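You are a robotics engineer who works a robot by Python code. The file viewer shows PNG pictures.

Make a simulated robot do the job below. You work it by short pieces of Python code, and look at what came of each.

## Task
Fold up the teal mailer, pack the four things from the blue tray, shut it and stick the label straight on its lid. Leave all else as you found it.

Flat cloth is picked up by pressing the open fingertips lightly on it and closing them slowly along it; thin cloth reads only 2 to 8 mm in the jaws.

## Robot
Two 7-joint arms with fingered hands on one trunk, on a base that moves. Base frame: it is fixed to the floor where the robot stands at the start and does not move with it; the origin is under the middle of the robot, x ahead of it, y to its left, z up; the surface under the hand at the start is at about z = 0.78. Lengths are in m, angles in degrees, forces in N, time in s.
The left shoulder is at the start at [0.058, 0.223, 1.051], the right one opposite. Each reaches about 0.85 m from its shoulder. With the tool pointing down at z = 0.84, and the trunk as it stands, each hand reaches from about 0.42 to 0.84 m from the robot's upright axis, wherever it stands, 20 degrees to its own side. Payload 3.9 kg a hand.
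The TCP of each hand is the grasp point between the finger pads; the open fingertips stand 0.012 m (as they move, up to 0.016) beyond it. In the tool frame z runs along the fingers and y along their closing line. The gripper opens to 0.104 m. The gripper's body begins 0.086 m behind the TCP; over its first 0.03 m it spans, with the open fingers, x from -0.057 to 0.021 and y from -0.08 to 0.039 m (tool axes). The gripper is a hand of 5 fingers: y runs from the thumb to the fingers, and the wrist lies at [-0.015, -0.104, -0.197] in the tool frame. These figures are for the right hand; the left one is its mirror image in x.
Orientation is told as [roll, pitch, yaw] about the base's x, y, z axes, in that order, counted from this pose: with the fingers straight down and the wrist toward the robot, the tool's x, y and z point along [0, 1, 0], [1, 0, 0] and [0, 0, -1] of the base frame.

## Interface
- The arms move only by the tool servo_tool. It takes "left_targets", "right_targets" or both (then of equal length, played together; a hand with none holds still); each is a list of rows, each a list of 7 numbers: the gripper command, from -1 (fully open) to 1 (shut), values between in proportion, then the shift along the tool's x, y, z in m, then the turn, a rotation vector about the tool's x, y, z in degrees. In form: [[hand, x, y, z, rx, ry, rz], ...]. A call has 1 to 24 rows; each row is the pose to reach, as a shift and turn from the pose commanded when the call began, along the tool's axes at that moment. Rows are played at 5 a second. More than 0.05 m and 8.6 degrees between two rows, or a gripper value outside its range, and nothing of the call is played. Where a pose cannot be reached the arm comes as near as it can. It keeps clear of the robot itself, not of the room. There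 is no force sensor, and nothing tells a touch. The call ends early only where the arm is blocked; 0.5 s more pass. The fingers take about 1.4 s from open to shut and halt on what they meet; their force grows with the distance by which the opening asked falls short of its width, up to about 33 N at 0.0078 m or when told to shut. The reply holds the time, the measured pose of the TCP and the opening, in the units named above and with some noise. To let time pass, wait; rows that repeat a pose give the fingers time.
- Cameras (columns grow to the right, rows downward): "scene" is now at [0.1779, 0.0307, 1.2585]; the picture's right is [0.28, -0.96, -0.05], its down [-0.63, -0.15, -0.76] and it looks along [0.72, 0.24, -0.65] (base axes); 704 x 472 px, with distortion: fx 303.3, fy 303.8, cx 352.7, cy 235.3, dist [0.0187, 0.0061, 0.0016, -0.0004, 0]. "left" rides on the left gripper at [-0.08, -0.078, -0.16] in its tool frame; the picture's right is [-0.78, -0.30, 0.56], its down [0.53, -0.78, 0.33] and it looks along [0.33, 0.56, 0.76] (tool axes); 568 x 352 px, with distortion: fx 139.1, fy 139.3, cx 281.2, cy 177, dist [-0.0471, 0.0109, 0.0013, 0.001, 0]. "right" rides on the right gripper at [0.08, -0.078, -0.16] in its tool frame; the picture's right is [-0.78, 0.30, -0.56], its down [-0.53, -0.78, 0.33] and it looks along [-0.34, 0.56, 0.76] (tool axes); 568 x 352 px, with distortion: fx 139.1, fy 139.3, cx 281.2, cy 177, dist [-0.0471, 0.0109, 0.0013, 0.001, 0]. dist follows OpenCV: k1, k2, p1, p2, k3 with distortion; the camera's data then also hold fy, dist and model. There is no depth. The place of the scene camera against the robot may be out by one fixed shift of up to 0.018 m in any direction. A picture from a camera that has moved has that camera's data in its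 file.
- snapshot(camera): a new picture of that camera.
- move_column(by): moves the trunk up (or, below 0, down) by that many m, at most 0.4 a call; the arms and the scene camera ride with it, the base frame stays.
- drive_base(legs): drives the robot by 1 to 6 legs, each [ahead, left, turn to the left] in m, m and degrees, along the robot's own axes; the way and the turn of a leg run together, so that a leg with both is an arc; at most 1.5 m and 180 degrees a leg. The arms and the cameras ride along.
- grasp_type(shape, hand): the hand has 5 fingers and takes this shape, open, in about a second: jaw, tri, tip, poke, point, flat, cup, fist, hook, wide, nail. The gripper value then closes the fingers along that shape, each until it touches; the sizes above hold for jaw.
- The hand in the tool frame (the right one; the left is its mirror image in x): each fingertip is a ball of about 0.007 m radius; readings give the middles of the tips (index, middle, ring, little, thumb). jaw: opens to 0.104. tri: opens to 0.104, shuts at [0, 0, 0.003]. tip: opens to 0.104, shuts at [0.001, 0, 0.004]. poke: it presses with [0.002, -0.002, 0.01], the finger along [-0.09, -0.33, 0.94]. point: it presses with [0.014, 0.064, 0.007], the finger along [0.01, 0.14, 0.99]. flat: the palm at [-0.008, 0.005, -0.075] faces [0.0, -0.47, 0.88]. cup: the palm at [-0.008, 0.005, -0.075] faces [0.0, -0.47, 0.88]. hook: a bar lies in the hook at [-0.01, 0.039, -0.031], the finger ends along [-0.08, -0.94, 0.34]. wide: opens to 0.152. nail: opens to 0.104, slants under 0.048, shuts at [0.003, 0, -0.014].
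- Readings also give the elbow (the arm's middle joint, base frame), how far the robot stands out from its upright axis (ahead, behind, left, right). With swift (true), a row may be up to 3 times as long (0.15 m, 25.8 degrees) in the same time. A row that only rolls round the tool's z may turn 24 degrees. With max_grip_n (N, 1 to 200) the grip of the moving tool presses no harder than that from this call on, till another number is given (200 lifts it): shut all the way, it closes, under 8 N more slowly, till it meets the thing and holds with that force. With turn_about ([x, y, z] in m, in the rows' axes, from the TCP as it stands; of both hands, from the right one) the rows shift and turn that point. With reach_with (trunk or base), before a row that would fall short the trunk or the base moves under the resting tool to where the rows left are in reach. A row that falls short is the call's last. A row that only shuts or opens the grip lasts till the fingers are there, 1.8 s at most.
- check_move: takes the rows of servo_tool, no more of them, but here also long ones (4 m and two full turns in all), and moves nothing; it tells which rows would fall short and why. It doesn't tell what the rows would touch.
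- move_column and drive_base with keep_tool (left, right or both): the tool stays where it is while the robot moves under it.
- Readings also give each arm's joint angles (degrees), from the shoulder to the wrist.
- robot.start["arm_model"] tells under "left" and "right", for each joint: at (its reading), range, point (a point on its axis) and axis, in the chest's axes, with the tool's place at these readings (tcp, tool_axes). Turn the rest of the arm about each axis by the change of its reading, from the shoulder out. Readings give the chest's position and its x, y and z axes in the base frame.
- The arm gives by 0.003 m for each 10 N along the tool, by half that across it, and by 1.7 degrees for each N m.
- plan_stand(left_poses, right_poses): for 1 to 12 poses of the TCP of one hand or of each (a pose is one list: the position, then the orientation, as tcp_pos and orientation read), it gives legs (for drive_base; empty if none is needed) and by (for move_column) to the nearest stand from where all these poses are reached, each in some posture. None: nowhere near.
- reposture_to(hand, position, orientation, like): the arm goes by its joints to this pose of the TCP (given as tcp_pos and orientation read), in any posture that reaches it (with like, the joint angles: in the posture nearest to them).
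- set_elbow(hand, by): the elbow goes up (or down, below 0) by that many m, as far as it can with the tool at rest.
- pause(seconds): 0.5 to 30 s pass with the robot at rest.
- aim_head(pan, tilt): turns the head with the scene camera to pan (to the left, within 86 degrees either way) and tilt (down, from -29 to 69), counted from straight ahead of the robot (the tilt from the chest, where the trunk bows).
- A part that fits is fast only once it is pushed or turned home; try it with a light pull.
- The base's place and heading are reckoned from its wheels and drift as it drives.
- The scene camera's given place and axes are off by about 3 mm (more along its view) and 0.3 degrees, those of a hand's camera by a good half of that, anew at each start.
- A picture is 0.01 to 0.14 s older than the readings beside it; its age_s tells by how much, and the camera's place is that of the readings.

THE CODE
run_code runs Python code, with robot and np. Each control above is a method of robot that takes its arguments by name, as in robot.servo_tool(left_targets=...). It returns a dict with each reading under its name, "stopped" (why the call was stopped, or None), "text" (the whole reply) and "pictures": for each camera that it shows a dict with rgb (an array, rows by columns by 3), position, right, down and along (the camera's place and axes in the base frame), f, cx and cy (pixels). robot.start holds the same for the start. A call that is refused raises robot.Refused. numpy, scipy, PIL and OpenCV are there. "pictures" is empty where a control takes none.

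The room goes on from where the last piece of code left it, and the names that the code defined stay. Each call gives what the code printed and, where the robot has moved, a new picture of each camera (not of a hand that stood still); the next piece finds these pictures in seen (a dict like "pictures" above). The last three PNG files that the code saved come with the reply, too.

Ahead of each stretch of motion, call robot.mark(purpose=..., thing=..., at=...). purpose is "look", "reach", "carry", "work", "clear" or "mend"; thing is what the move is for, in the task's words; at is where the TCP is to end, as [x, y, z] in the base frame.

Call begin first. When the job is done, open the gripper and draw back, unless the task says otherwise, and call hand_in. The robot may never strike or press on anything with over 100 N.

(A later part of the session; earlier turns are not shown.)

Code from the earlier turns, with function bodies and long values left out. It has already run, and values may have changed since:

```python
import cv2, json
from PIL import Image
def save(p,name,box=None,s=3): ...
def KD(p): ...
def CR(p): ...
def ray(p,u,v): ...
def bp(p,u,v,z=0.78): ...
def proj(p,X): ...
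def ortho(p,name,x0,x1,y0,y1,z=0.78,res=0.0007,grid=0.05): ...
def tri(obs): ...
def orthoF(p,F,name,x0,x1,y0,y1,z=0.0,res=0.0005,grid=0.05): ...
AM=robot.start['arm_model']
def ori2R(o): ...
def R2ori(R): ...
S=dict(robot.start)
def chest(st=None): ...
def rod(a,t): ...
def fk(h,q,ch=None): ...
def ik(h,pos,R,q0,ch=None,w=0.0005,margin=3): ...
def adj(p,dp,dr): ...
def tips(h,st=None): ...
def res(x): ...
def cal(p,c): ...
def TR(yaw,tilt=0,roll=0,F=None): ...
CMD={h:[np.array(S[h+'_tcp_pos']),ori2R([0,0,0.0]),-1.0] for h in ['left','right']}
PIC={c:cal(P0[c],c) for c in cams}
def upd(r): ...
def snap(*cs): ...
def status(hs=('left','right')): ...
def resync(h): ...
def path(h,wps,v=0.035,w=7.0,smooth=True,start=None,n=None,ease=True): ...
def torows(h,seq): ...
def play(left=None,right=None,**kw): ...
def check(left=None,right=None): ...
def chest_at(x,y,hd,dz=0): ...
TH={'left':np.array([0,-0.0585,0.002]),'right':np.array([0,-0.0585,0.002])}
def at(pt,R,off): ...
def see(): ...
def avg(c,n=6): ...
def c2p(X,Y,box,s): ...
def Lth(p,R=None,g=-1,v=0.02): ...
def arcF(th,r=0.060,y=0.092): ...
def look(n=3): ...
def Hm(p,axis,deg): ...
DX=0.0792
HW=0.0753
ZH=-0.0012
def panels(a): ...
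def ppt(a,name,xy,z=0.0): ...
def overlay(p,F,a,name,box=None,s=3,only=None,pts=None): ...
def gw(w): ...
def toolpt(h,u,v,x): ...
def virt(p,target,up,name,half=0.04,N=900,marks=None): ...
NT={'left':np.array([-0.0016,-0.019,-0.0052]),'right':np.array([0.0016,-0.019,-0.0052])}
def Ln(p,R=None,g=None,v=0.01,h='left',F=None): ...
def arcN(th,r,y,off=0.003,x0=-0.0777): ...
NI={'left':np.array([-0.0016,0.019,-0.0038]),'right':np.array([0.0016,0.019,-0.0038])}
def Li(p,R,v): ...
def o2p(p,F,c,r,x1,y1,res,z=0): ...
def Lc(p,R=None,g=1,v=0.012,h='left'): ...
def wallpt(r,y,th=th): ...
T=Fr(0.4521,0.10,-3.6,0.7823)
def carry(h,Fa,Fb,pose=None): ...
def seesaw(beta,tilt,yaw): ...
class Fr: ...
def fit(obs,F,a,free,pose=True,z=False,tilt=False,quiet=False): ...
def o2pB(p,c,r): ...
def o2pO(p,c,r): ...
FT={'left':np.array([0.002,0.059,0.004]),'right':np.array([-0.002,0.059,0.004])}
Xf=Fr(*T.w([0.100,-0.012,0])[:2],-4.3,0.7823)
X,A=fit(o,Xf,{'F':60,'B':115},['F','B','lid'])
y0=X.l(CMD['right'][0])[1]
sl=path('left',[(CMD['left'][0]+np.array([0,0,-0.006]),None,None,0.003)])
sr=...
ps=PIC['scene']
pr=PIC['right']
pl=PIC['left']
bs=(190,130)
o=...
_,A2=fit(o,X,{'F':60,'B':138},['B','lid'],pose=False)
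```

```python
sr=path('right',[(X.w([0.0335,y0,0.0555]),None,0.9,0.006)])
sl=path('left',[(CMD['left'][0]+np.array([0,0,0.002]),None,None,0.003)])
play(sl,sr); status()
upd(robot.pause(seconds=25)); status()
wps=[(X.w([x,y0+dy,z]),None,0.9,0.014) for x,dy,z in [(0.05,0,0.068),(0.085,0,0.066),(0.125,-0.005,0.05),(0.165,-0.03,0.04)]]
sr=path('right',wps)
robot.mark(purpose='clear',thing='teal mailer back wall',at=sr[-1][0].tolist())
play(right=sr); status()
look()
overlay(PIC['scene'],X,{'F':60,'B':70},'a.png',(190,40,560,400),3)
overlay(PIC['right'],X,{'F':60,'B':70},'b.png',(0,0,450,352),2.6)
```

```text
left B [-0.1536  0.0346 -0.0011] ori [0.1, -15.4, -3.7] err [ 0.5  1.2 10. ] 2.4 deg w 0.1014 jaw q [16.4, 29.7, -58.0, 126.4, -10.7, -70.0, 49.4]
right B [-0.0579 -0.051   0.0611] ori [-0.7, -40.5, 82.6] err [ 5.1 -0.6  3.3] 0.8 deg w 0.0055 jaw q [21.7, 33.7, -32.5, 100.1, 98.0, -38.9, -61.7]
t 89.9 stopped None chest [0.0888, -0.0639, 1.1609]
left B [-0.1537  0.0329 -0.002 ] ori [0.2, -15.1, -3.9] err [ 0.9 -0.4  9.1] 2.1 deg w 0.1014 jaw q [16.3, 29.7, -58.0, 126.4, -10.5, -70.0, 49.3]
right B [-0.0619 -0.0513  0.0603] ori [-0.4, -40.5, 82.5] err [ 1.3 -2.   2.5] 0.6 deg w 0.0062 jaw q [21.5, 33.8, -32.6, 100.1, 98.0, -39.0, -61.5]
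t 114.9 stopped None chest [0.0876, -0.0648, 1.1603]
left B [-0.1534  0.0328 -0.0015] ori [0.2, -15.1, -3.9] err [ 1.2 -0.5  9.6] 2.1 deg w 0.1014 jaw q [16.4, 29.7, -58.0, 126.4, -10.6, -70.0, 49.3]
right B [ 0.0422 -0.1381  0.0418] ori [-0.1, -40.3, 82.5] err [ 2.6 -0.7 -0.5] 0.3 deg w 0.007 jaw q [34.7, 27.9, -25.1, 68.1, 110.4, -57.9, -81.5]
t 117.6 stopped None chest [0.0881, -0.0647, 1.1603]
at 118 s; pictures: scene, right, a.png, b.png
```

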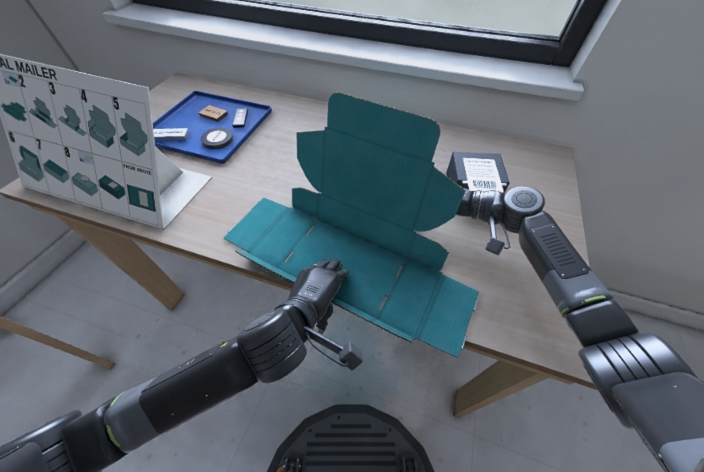

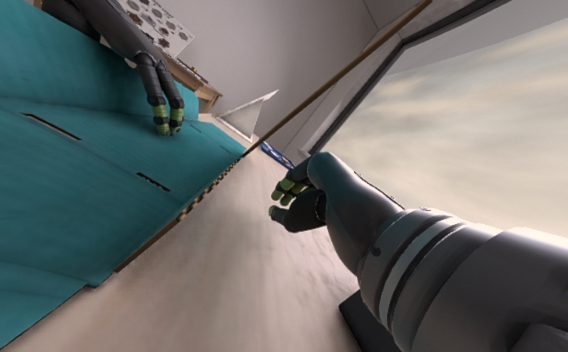

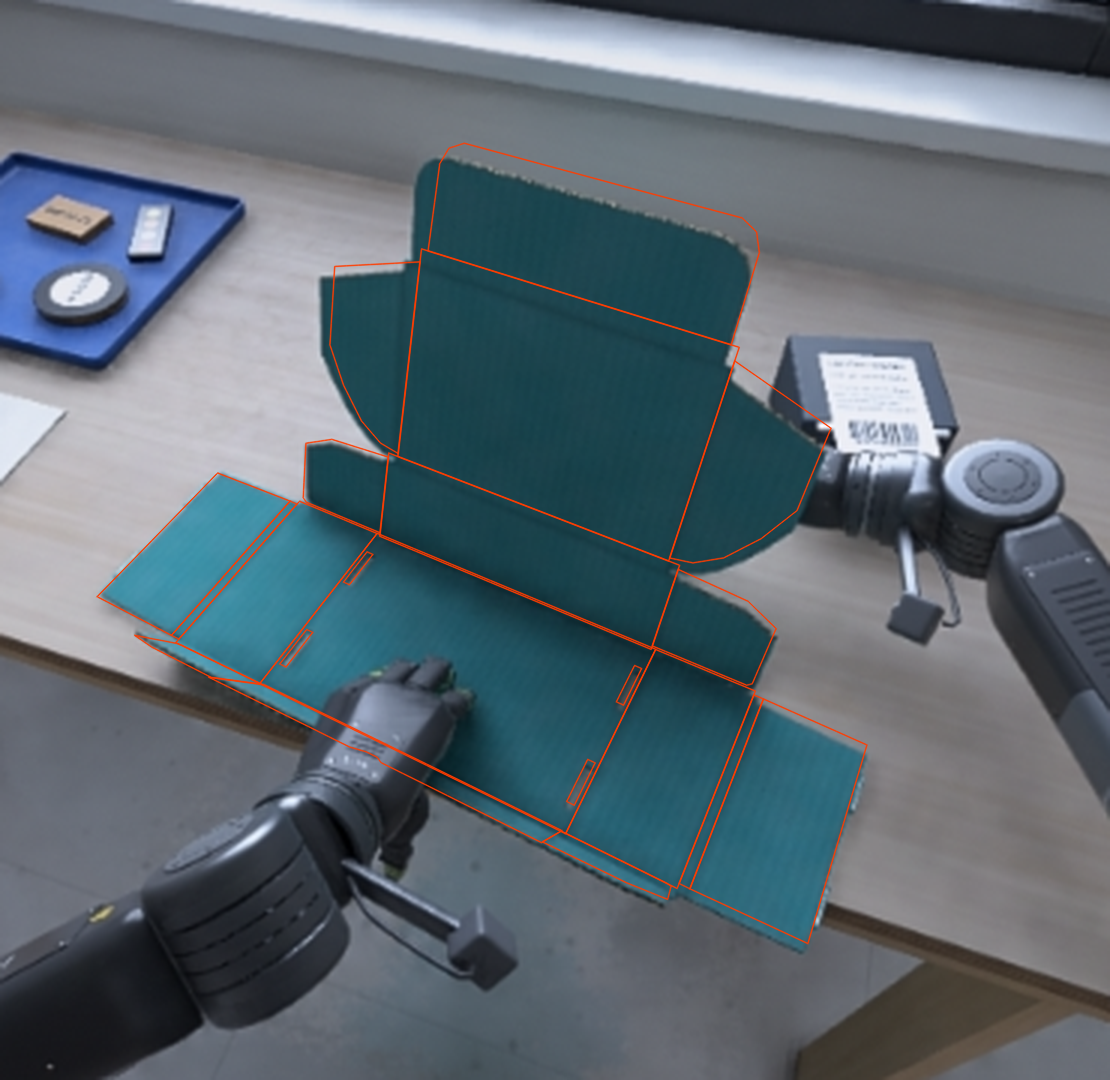

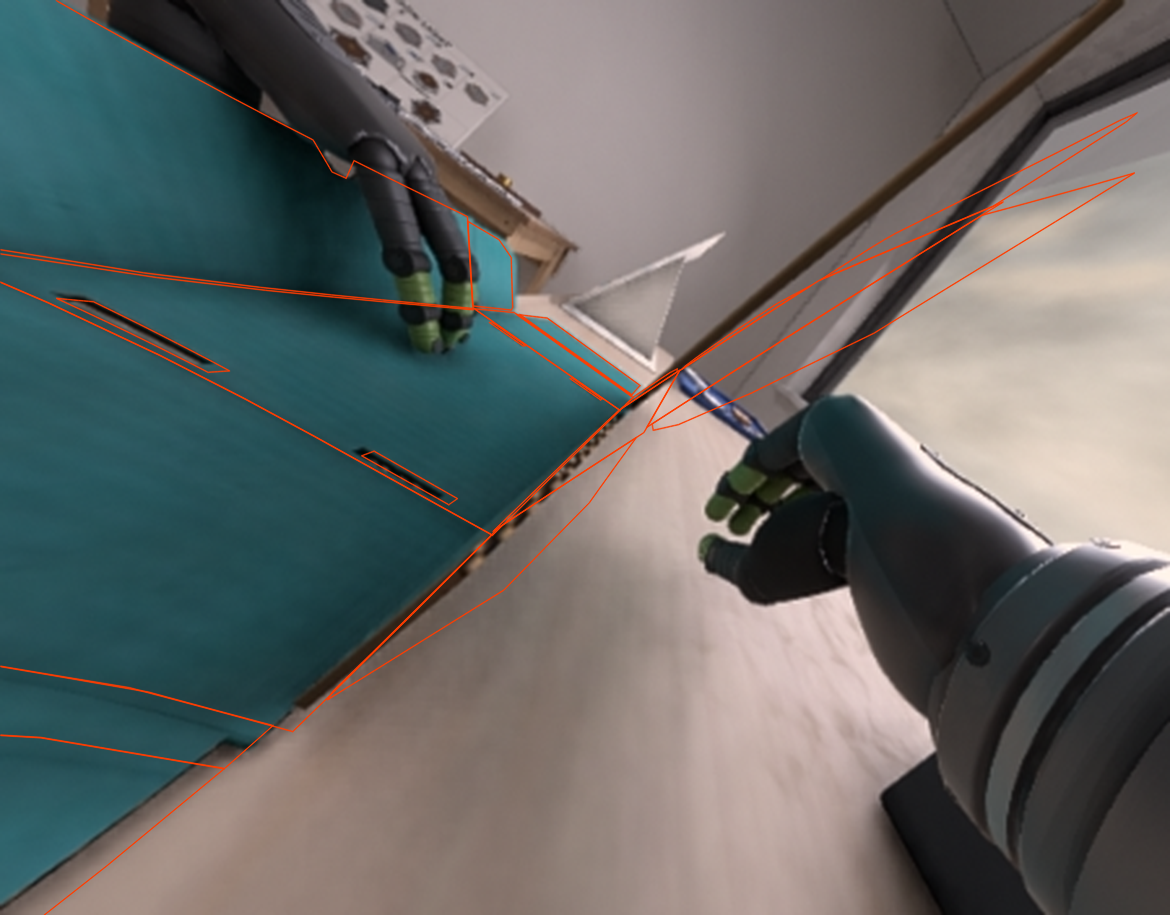

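```python
A={'F':60,'B':75}
def Rw(p,yaw,tilt,g=0.9,v=0.02,roll=0,F=None):
    F=F or X
    return (F.w(p),TR(yaw,tilt,roll,F),g,v)
sr=path('right',[Rw([0.135,-0.165,0.035],92,40,v=0.025),Rw([0.108,-0.182,0.033],90,40,v=0.015),Rw([0.072,-0.181,0.033],90,40,v=0.013),Rw([0.046,-0.163,0.034],90,40,v=0.013),Rw([0.028,-0.136,0.036],94,40,v=0.012),Rw([0.014,-0.103,0.038],102,40,v=0.010)])
check(right=sr)
robot.mark(purpose='work',thing='teal mailer right back ear',at=sr[-1][0].tolist())
play(right=sr); status()
look()
overlay(PIC['scene'],X,{'F':60,'B':75,'eBR':122},'a.png',(290,140,560,400),4)
overlay(PIC['right'],X,{'F':60,'B':75,'eBR':122},'b.png',(100,0,450,352),3)
```

```text
every row is in reach
right fingertips at the last pose, as now bent (base frame): [[0.521, -0.017, 0.823], [0.538, -0.017, 0.823], [0.554, -0.02, 0.826], [0.569, -0.025, 0.837], [0.527, -0.034, 0.81]]
left B [-0.1523  0.0354 -0.0027] ori [0.4, -15.1, -3.4] err [1.5 2.3 8.4] 2.2 deg w 0.1014 jaw q [16.4, 29.6, -57.8, 126.0, -10.6, -70.2, 49.5]
right B [-0.1026 -0.0858  0.0393] ori [0.1, -40.5, 89.9] err [ 1.2  0.  -1. ] 0.5 deg w 0.0064 jaw q [15.4, 36.7, -26.9, 99.2, 108.9, -49.7, -74.7]
t 121.9 stopped None chest [0.0887, -0.0641, 1.1601]
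at 122 s; pictures: scene, right, a.png, b.png
```

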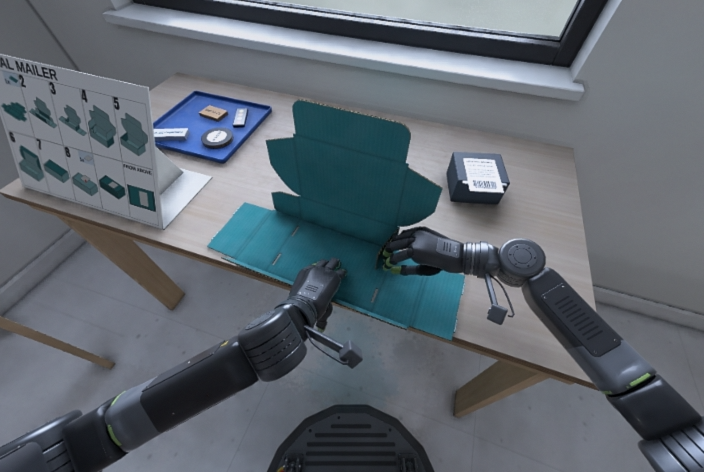

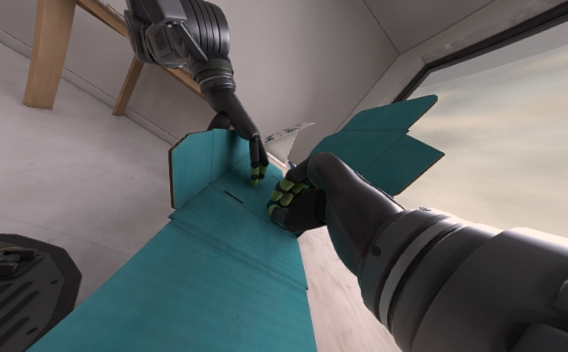

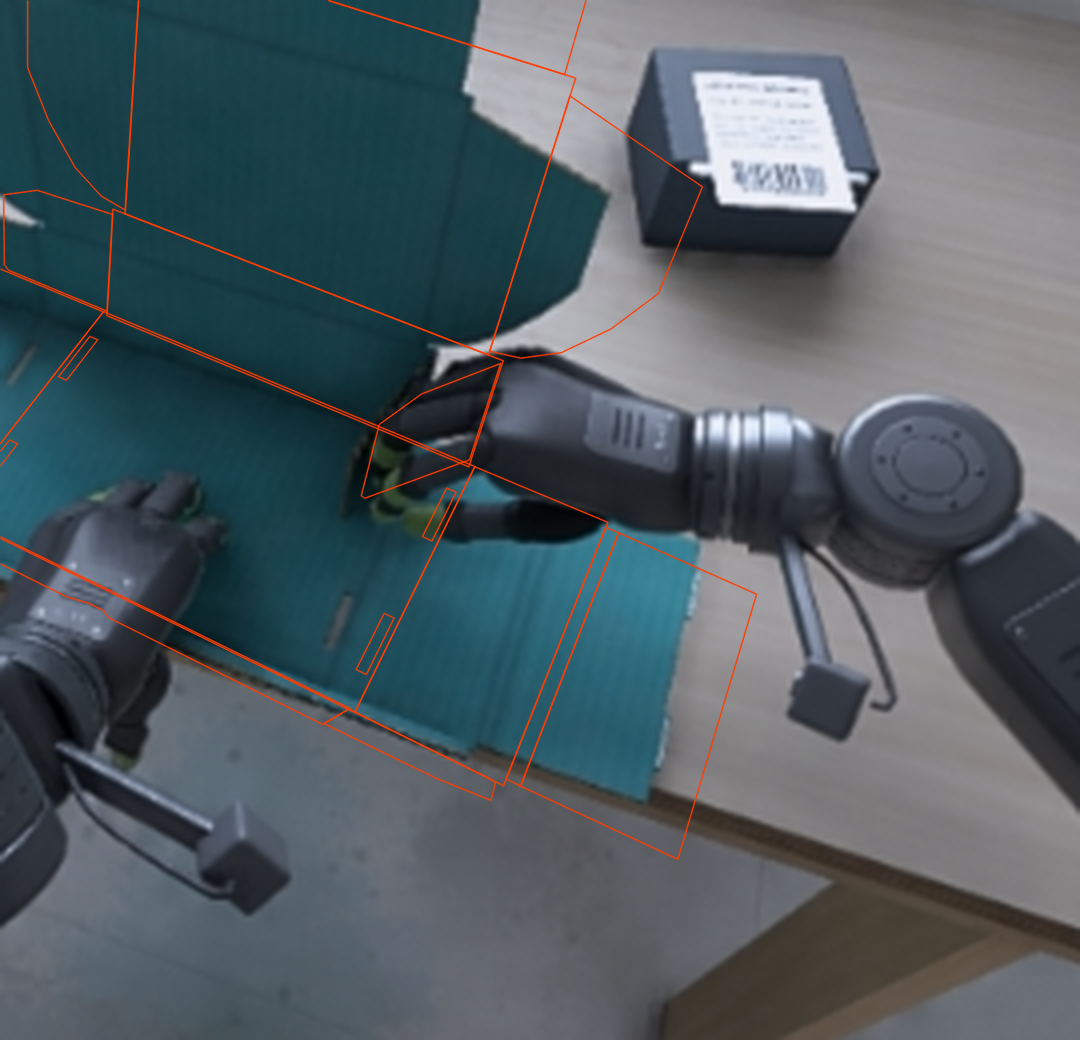

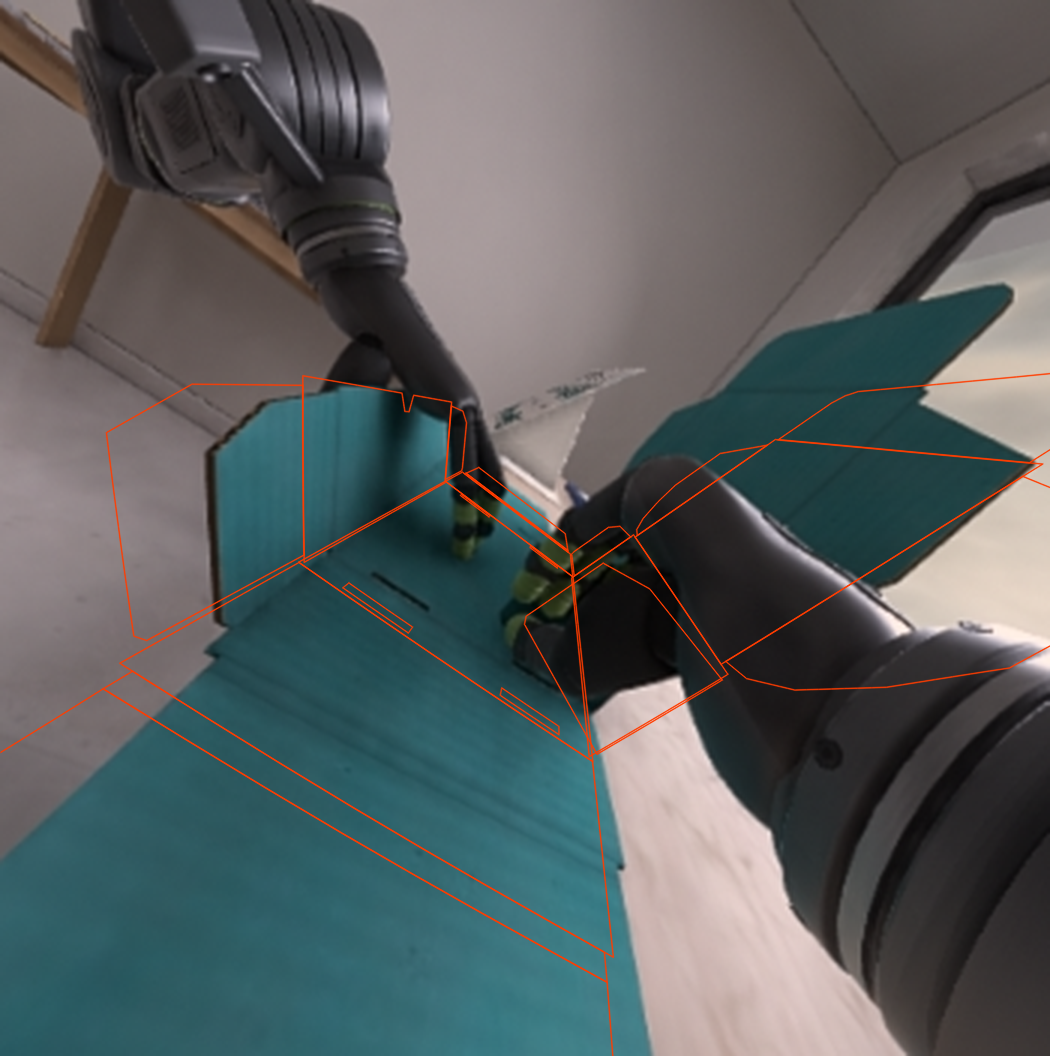

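```python
ps=PIC['scene']; pr=PIC['right']; pl=PIC['left']; bs=(290,140)
o=[(ps,c2p(a,b,bs,4),k,xy) for a,b,k,xy in [(339,620,'base',(-0.042,-0.1143)),(22,365,'base',(0.042,0.1143)),(700,541,'iR',(0.0735,-0.2755)),(646,801,'iR',(-0.0735,-0.2755)),(610,195,'dR',(0.279,-0.175)),(469,752,'eFR',(-0.1355,-0.1916)),(343,515,'eBR',(0.0855,-0.1916))]]
o+=[(ps,(244,203),'iL',(0.0735,0.2755)),(ps,(207.5,247.5),'iL',(-0.0735,0.2755)),(ps,(266,140),'dL',(0.279,0.175))]
o+=[(pr,c2p(a,b,(100,0),3),k,xy) for a,b,k,xy in [(400,591,'base',(-0.042,-0.1143)),(1036,461,'dR',(0.279,-0.175)),(206,653,'oR',(-0.079,-0.1955)),(622,867,'oR',(0.079,-0.1955)),(213,450,'eFR',(-0.1355,-0.1916))]]
X,A=fit(o,X,{'F':60,'B':75,'eBR':90},['F','B','lid','eBR'])
print(X.l(tips('left')).round(3)); print(X.l(tips('right')).round(3))
overlay(ps,X,A,'a.png',(190,80,560,400),3); overlay(pl,X,A,'b.png',(150,0,568,300),2.8)
```

```text
pose [0.5298 0.1009 0.7823] T [0.0775 0.0057 0.    ] yaw -6.52 pitch 0.0 roll 0.0 {'F': 64.1, 'B': 82.3, 'lid': 4.6, 'eBR': 105.4} res [0.5, 0.8, -0.0, -0.1, 1.1, 0.8, 1.0, 1.2, 0.6, -0.5, 0.3, 0.9, 0.0, -0.0, 0.3, -0.8, -1.3, -0.7, -0.6, -0.4, -0.5, 0.6, -0.5, 0.0, 0.7, -1.1, -0.4, -0.5, -0.1, 2.2]
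[[-0.022 -0.038  0.009]
 [-0.022 -0.02   0.008]
 [-0.024 -0.004  0.011]
 [-0.032  0.011  0.028]
 [-0.137 -0.038 -0.023]]
[[ 0.005 -0.118  0.04 ]
 [ 0.022 -0.115  0.042]
 [ 0.039 -0.116  0.043]
 [ 0.054 -0.121  0.054]
 [ 0.012 -0.135  0.027]]
at 122 s; pictures: a.png, b.png
```

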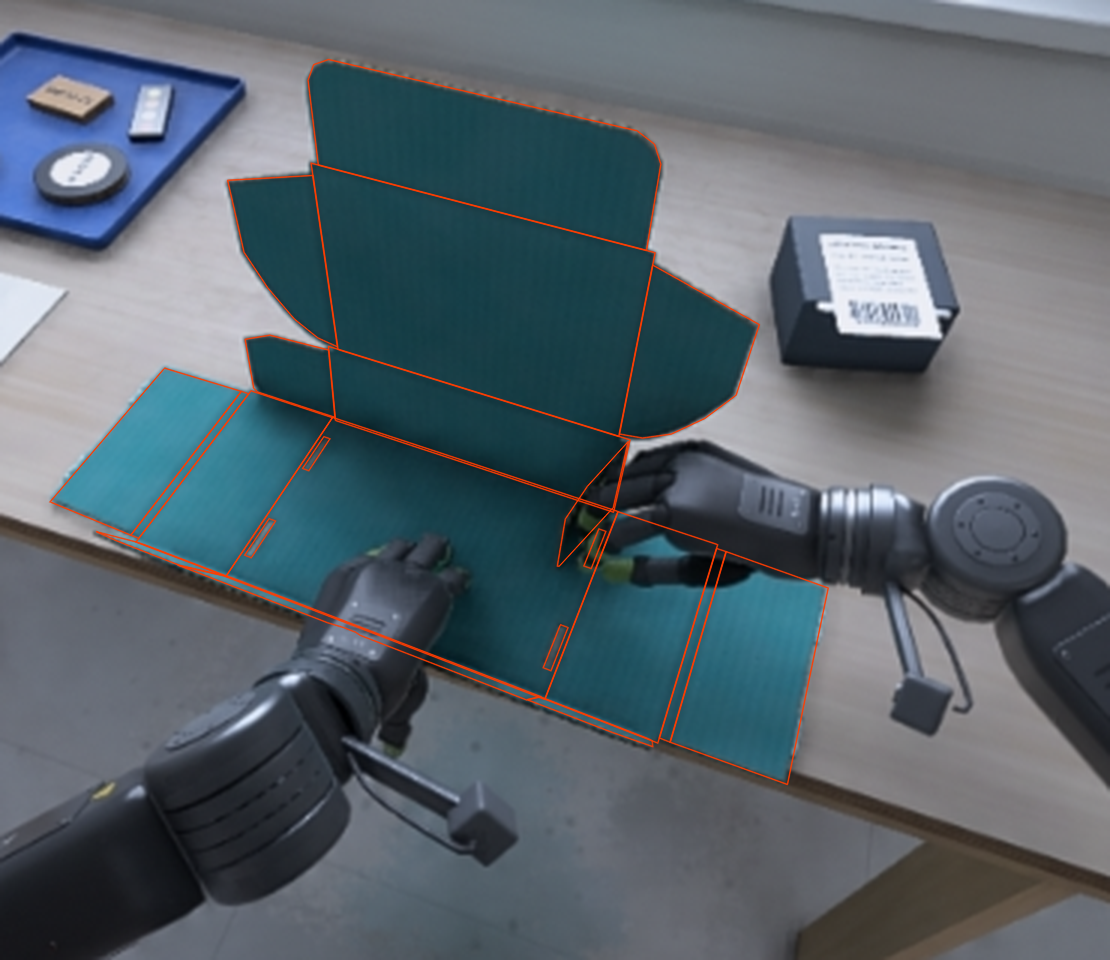

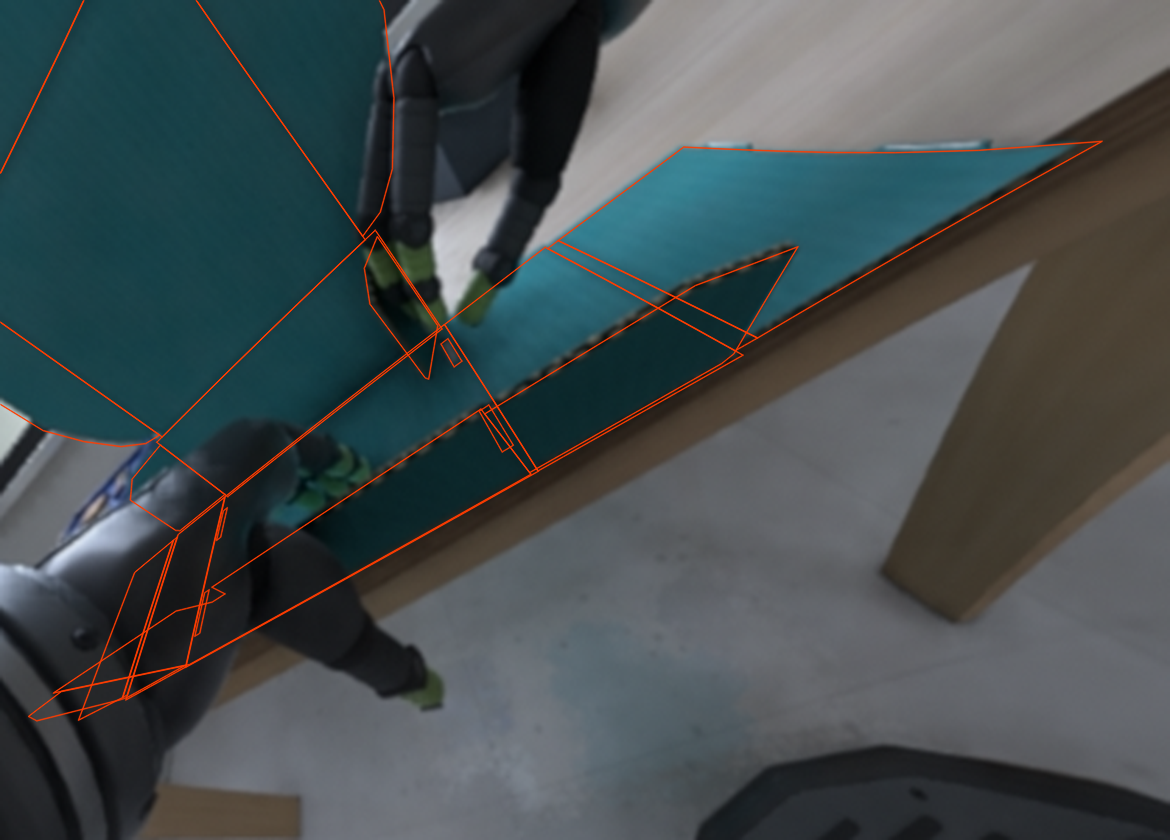

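```python
look(); status(['left','right'])
print(A, X.o)
import inspect
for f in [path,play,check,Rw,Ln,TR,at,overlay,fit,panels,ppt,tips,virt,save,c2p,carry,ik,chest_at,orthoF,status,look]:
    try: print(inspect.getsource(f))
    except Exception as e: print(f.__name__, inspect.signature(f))
save(PIC['scene'],'a.png',None,2) if False else None
```

```text
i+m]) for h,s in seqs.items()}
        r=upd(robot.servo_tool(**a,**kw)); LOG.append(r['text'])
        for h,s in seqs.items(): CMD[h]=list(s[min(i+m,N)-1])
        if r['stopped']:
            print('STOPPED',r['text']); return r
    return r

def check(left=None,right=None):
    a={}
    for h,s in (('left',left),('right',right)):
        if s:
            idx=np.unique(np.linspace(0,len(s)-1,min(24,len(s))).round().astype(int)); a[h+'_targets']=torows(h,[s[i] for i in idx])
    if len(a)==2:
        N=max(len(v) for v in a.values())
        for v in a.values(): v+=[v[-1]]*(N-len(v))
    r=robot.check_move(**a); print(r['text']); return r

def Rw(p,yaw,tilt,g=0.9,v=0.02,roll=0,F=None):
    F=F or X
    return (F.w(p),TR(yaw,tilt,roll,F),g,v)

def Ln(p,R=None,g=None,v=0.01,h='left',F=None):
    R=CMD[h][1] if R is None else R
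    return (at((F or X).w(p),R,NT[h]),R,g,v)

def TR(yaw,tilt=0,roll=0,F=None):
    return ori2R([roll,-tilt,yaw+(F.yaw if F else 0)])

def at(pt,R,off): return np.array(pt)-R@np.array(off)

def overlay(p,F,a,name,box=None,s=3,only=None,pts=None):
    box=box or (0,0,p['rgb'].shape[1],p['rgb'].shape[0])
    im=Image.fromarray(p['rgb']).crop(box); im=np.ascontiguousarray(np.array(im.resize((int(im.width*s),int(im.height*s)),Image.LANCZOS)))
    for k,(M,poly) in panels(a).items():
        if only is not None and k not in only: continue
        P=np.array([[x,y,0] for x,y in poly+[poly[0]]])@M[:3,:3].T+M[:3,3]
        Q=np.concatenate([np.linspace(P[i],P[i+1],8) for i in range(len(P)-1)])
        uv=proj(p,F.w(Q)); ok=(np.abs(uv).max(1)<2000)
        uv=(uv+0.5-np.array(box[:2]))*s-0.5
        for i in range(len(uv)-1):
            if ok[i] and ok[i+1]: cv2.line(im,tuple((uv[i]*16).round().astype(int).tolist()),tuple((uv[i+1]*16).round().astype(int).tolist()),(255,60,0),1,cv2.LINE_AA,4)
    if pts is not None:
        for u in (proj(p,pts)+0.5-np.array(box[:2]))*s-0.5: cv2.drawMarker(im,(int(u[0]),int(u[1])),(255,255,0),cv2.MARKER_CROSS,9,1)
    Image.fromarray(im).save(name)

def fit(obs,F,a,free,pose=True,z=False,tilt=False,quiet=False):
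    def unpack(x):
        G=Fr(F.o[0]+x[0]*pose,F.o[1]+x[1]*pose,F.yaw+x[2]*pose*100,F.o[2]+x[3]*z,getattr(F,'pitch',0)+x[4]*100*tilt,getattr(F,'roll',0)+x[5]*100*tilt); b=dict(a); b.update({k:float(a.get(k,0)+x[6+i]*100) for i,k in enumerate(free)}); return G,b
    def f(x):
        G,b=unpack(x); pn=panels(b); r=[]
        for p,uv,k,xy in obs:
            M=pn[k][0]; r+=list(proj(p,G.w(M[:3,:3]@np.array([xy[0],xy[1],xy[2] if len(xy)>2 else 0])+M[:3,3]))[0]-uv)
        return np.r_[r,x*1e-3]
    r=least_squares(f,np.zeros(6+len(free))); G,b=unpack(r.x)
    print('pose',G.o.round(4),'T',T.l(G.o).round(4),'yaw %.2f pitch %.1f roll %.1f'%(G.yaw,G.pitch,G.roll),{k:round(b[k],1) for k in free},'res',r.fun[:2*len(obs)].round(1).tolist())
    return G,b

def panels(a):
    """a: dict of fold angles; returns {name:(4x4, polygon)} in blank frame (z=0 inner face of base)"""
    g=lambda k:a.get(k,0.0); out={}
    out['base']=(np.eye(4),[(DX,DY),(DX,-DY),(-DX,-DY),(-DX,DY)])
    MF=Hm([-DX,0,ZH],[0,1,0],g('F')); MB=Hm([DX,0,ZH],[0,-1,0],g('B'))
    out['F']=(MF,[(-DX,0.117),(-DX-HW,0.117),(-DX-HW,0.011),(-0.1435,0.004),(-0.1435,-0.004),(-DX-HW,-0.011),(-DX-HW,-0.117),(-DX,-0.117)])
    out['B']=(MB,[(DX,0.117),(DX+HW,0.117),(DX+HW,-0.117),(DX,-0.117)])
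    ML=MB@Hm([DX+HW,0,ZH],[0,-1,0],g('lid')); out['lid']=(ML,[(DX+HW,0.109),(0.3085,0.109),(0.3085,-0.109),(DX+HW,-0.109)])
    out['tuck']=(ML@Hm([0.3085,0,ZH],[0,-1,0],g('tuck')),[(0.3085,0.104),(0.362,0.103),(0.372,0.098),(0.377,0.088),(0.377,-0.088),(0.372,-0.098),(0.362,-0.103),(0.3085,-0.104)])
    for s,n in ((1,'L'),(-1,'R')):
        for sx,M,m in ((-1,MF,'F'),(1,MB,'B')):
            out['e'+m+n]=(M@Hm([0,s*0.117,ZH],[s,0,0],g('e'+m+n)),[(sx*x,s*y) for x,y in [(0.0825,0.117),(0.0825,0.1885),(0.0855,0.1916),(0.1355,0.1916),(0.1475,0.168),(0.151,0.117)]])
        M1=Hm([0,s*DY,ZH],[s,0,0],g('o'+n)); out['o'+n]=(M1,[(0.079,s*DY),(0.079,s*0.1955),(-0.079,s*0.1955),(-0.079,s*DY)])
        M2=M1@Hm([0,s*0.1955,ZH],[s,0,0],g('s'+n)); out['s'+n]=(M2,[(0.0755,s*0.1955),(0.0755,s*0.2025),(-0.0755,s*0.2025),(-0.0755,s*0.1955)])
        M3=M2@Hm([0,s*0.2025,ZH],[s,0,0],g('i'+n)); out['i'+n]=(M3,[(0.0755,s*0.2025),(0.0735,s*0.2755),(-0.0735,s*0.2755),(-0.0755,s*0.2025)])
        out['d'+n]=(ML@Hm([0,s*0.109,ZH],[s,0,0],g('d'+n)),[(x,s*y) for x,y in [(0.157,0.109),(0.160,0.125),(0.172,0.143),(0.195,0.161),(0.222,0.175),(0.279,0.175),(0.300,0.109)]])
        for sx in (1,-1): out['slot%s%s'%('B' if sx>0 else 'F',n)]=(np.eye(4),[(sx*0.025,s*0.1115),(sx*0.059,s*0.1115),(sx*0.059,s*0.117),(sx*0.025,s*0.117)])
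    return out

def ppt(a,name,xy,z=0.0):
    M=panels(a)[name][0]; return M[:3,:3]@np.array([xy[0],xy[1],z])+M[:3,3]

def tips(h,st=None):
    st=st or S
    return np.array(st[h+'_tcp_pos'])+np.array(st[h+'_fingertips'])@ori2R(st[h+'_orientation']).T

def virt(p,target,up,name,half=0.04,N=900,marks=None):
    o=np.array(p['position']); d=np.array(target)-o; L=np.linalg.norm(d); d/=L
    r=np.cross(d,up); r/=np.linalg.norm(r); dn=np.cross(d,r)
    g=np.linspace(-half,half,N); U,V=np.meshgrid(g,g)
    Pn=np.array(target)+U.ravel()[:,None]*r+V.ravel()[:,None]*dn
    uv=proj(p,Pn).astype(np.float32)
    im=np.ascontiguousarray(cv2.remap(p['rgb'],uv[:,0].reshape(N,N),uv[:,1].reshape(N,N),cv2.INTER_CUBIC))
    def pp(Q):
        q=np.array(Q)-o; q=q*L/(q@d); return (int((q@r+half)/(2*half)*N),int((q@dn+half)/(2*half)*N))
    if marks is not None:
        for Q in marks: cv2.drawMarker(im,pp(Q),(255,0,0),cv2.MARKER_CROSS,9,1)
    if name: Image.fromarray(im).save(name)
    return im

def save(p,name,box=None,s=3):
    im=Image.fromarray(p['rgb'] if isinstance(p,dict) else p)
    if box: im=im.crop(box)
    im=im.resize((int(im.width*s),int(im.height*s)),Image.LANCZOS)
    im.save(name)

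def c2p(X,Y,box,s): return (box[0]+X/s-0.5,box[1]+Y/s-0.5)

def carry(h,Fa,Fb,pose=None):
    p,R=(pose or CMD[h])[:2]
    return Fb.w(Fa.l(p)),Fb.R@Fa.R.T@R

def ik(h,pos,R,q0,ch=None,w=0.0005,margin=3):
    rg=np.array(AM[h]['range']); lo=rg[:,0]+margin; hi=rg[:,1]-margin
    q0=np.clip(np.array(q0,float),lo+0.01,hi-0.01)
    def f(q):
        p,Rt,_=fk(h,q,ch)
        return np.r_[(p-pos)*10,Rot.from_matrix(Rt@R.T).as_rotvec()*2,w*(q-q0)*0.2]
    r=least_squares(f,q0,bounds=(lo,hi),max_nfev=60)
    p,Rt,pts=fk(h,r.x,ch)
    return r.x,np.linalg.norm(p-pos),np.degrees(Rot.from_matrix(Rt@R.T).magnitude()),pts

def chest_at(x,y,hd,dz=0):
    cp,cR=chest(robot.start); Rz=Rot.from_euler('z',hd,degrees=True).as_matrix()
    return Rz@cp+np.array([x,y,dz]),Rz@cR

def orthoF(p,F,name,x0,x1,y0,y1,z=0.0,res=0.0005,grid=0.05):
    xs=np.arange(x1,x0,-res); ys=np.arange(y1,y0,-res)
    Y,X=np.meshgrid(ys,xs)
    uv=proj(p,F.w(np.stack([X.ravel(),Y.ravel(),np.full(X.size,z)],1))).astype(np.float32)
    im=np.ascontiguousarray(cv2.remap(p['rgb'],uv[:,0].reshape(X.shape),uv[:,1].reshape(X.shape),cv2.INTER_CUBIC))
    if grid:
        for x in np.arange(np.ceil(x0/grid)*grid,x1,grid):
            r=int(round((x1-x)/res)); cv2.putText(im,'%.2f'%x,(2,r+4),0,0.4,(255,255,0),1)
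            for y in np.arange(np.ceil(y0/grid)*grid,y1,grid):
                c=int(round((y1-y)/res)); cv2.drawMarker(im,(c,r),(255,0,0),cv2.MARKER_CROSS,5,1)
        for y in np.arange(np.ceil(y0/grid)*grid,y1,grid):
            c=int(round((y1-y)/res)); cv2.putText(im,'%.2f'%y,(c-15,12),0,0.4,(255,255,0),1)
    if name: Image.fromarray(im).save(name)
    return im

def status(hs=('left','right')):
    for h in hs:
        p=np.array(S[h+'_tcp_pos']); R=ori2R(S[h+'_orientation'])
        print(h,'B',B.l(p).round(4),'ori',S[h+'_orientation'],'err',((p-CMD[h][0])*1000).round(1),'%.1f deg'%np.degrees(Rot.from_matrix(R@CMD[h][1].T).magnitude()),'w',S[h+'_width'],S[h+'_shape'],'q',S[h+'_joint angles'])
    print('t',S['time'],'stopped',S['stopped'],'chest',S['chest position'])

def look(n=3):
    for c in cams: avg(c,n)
at 122 s; pictures: none, as the robot has not moved
```

```python
status(['left','right'])
print(A, X.o, X.yaw)
print(TH,NT,NI,FT,ZH)
overlay(PIC['scene'],X,A,'a.png',None,2)
save(PIC['left'],'b.png',None,2); save(PIC['right'],'c.png',None,2)
```

```text
left B [-0.1523  0.0354 -0.0027] ori [0.4, -15.1, -3.4] err [1.5 2.3 8.4] 2.2 deg w 0.1014 jaw q [16.4, 29.6, -57.8, 126.0, -10.6, -70.2, 49.5]
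right B [-0.1026 -0.0858  0.0393] ori [0.1, -40.5, 89.9] err [ 1.2  0.  -1. ] 0.5 deg w 0.0064 jaw q [15.4, 36.7, -26.9, 99.2, 108.9, -49.7, -74.7]
t 121.9 stopped None chest [0.0887, -0.0641, 1.1601]
{'F': 64.11786443318445, 'B': 82.2734112208567, 'eBR': 105.35040165999422, 'lid': 4.647611395754754} [0.52982578 0.10085492 0.7823    ] -6.524648971911391
{'left': array([ 0.    , -0.0585,  0.002 ]), 'right': array([ 0.    , -0.0585,  0.002 ])} {'left': array([-0.0016, -0.019 , -0.0052]), 'right': array([ 0.0016, -0.019 , -0.0052])} {'left': array([-0.0016,  0.019 , -0.0038]), 'right': array([ 0.0016,  0.019 , -0.0038])} {'left': array([0.002, 0.059, 0.004]), 'right': array([-0.002,  0.059,  0.004])} -0.0012
at 122 s; pictures: a.png, b.png, c.png
```

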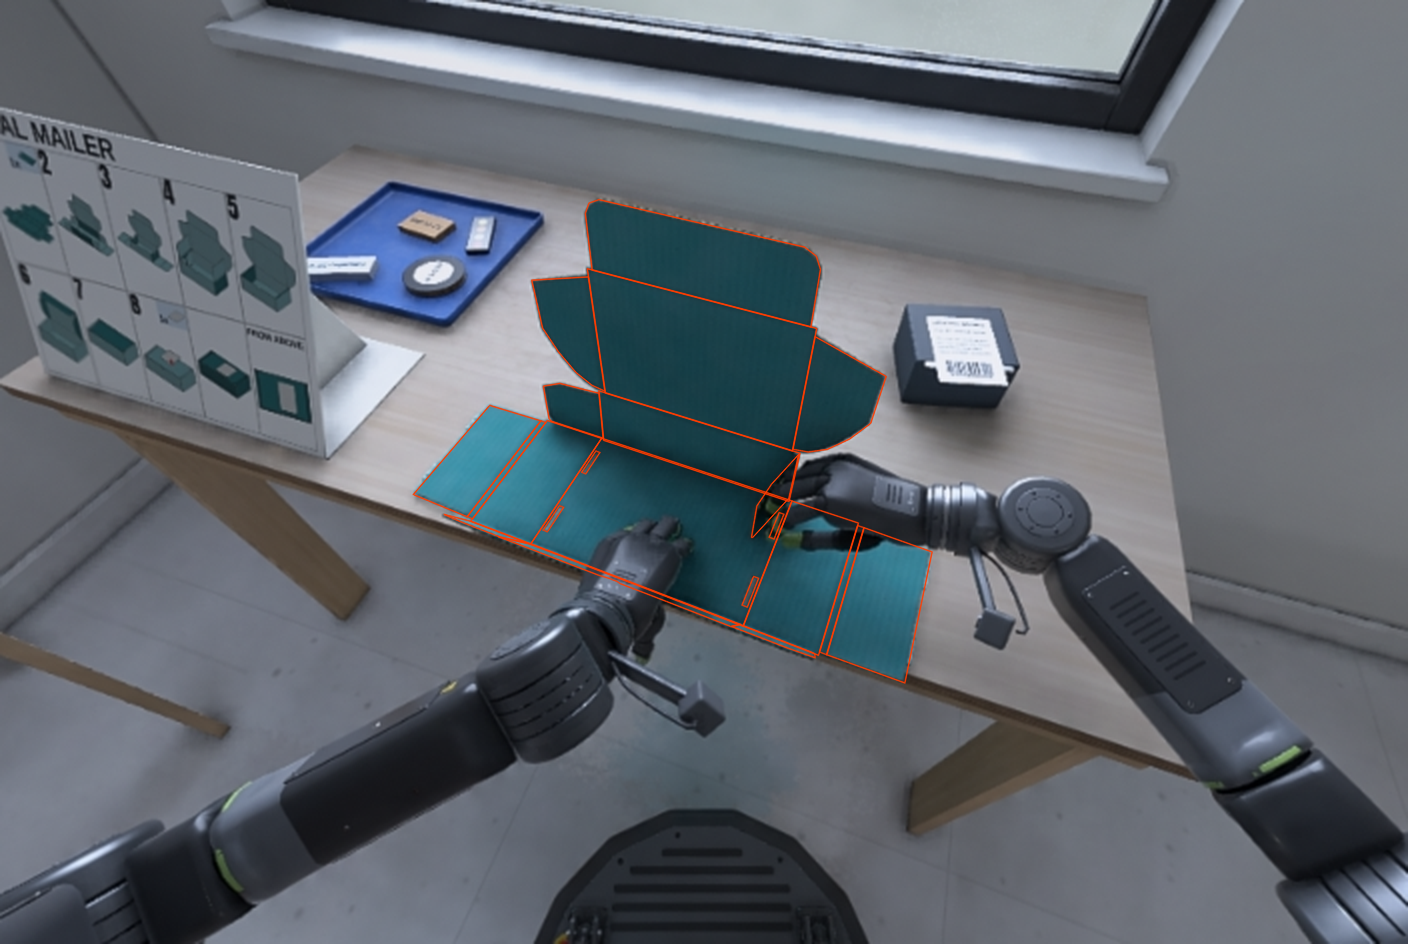

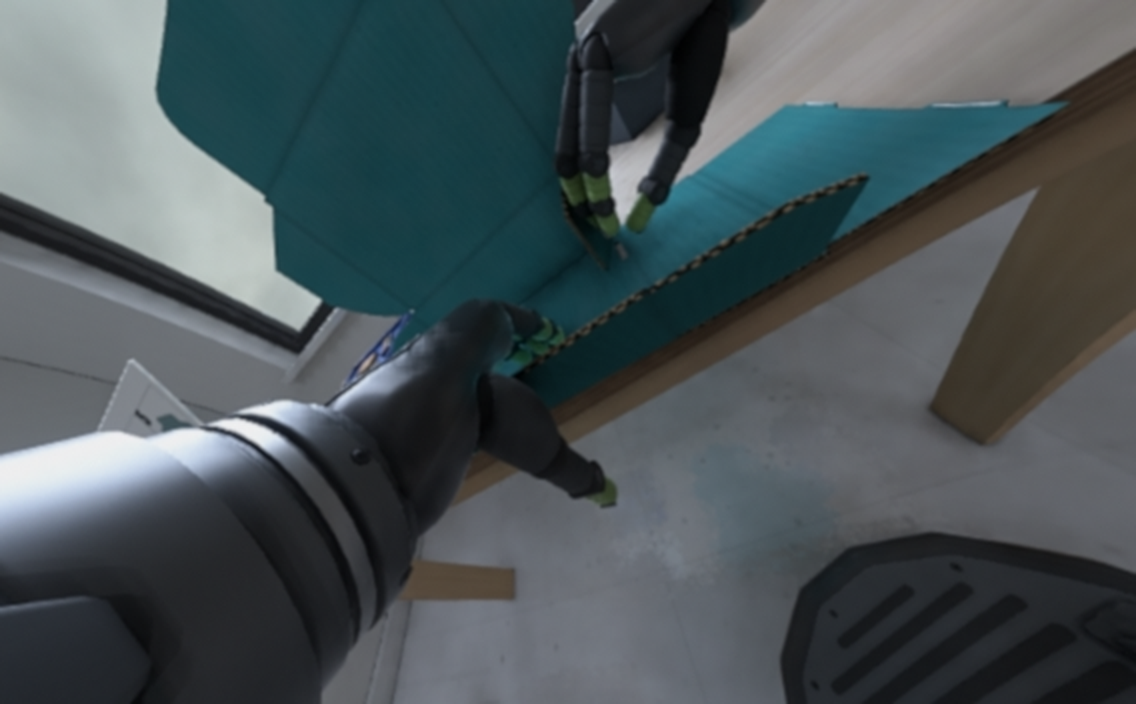

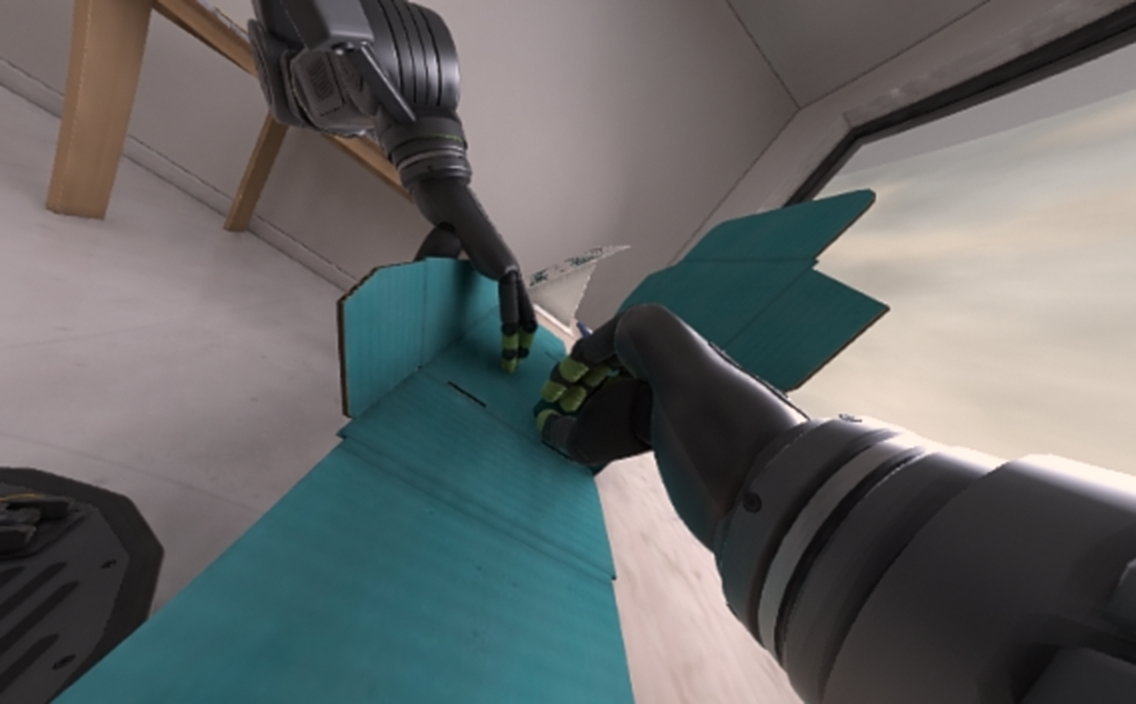

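```python
print(AM['right']['range']); print(S['right_fingertips'],S['left_fingertips'])
save(PIC['left'],'a.png',(250,0,400,150),6)
pR=np.array(S['right_tcp_pos']); RR=ori2R(S['right_orientation'])
def gridimg(p,h,name,box,s,x=0.006):
    P0=np.array(S[h+'_tcp_pos']); R=ori2R(S[h+'_orientation'])
    im=Image.fromarray(p['rgb']).crop(box); im=np.ascontiguousarray(np.array(im.resize((int(im.width*s),int(im.height*s)),Image.LANCZOS)))
    for y in np.arange(-0.08,0.081,0.02):
        for z in np.arange(-0.14,0.021,0.02):
            u=(proj(p,P0+R@np.array([x,y,z]))[0]+0.5-np.array(box[:2]))*s-0.5
            cv2.drawMarker(im,(int(u[0]),int(u[1])),(255,255,0) if abs(y)>1e-6 and abs(z)>1e-6 else (255,0,0),cv2.MARKER_CROSS,7,1)
    Image.fromarray(im).save(name)
gridimg(PIC['left'],'right','a.png',(250,0,400,150),6)
gridimg(PIC['scene'],'right','b.png',(370,210,490,300),8)
gridimg(PIC['left'],'left','c.png',(170,130,330,270),6,x=-0.006)
```

```text
[[-66.0, 170.0], [-23.0, 147.0], [-147.0, 147.0], [2.0, 144.0], [-164.0, 164.0], [-115.0, 115.0], [-172.0, 172.0]]
[[0.0058, 0.0098, 0.0039], [-0.0115, 0.0117, 0.0039], [-0.0283, 0.0099, 0.0007], [-0.0421, 0.0127, -0.012], [0.0007, -0.0117, 0.003]] [[-0.0065, 0.0594, 0.0019], [0.0112, 0.0603, 0.0029], [0.0277, 0.0594, 0.0001], [0.0434, 0.0572, -0.0186], [-0.0002, -0.0602, 0.0021]]
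at 122 s; pictures: a.png, b.png, c.png
```

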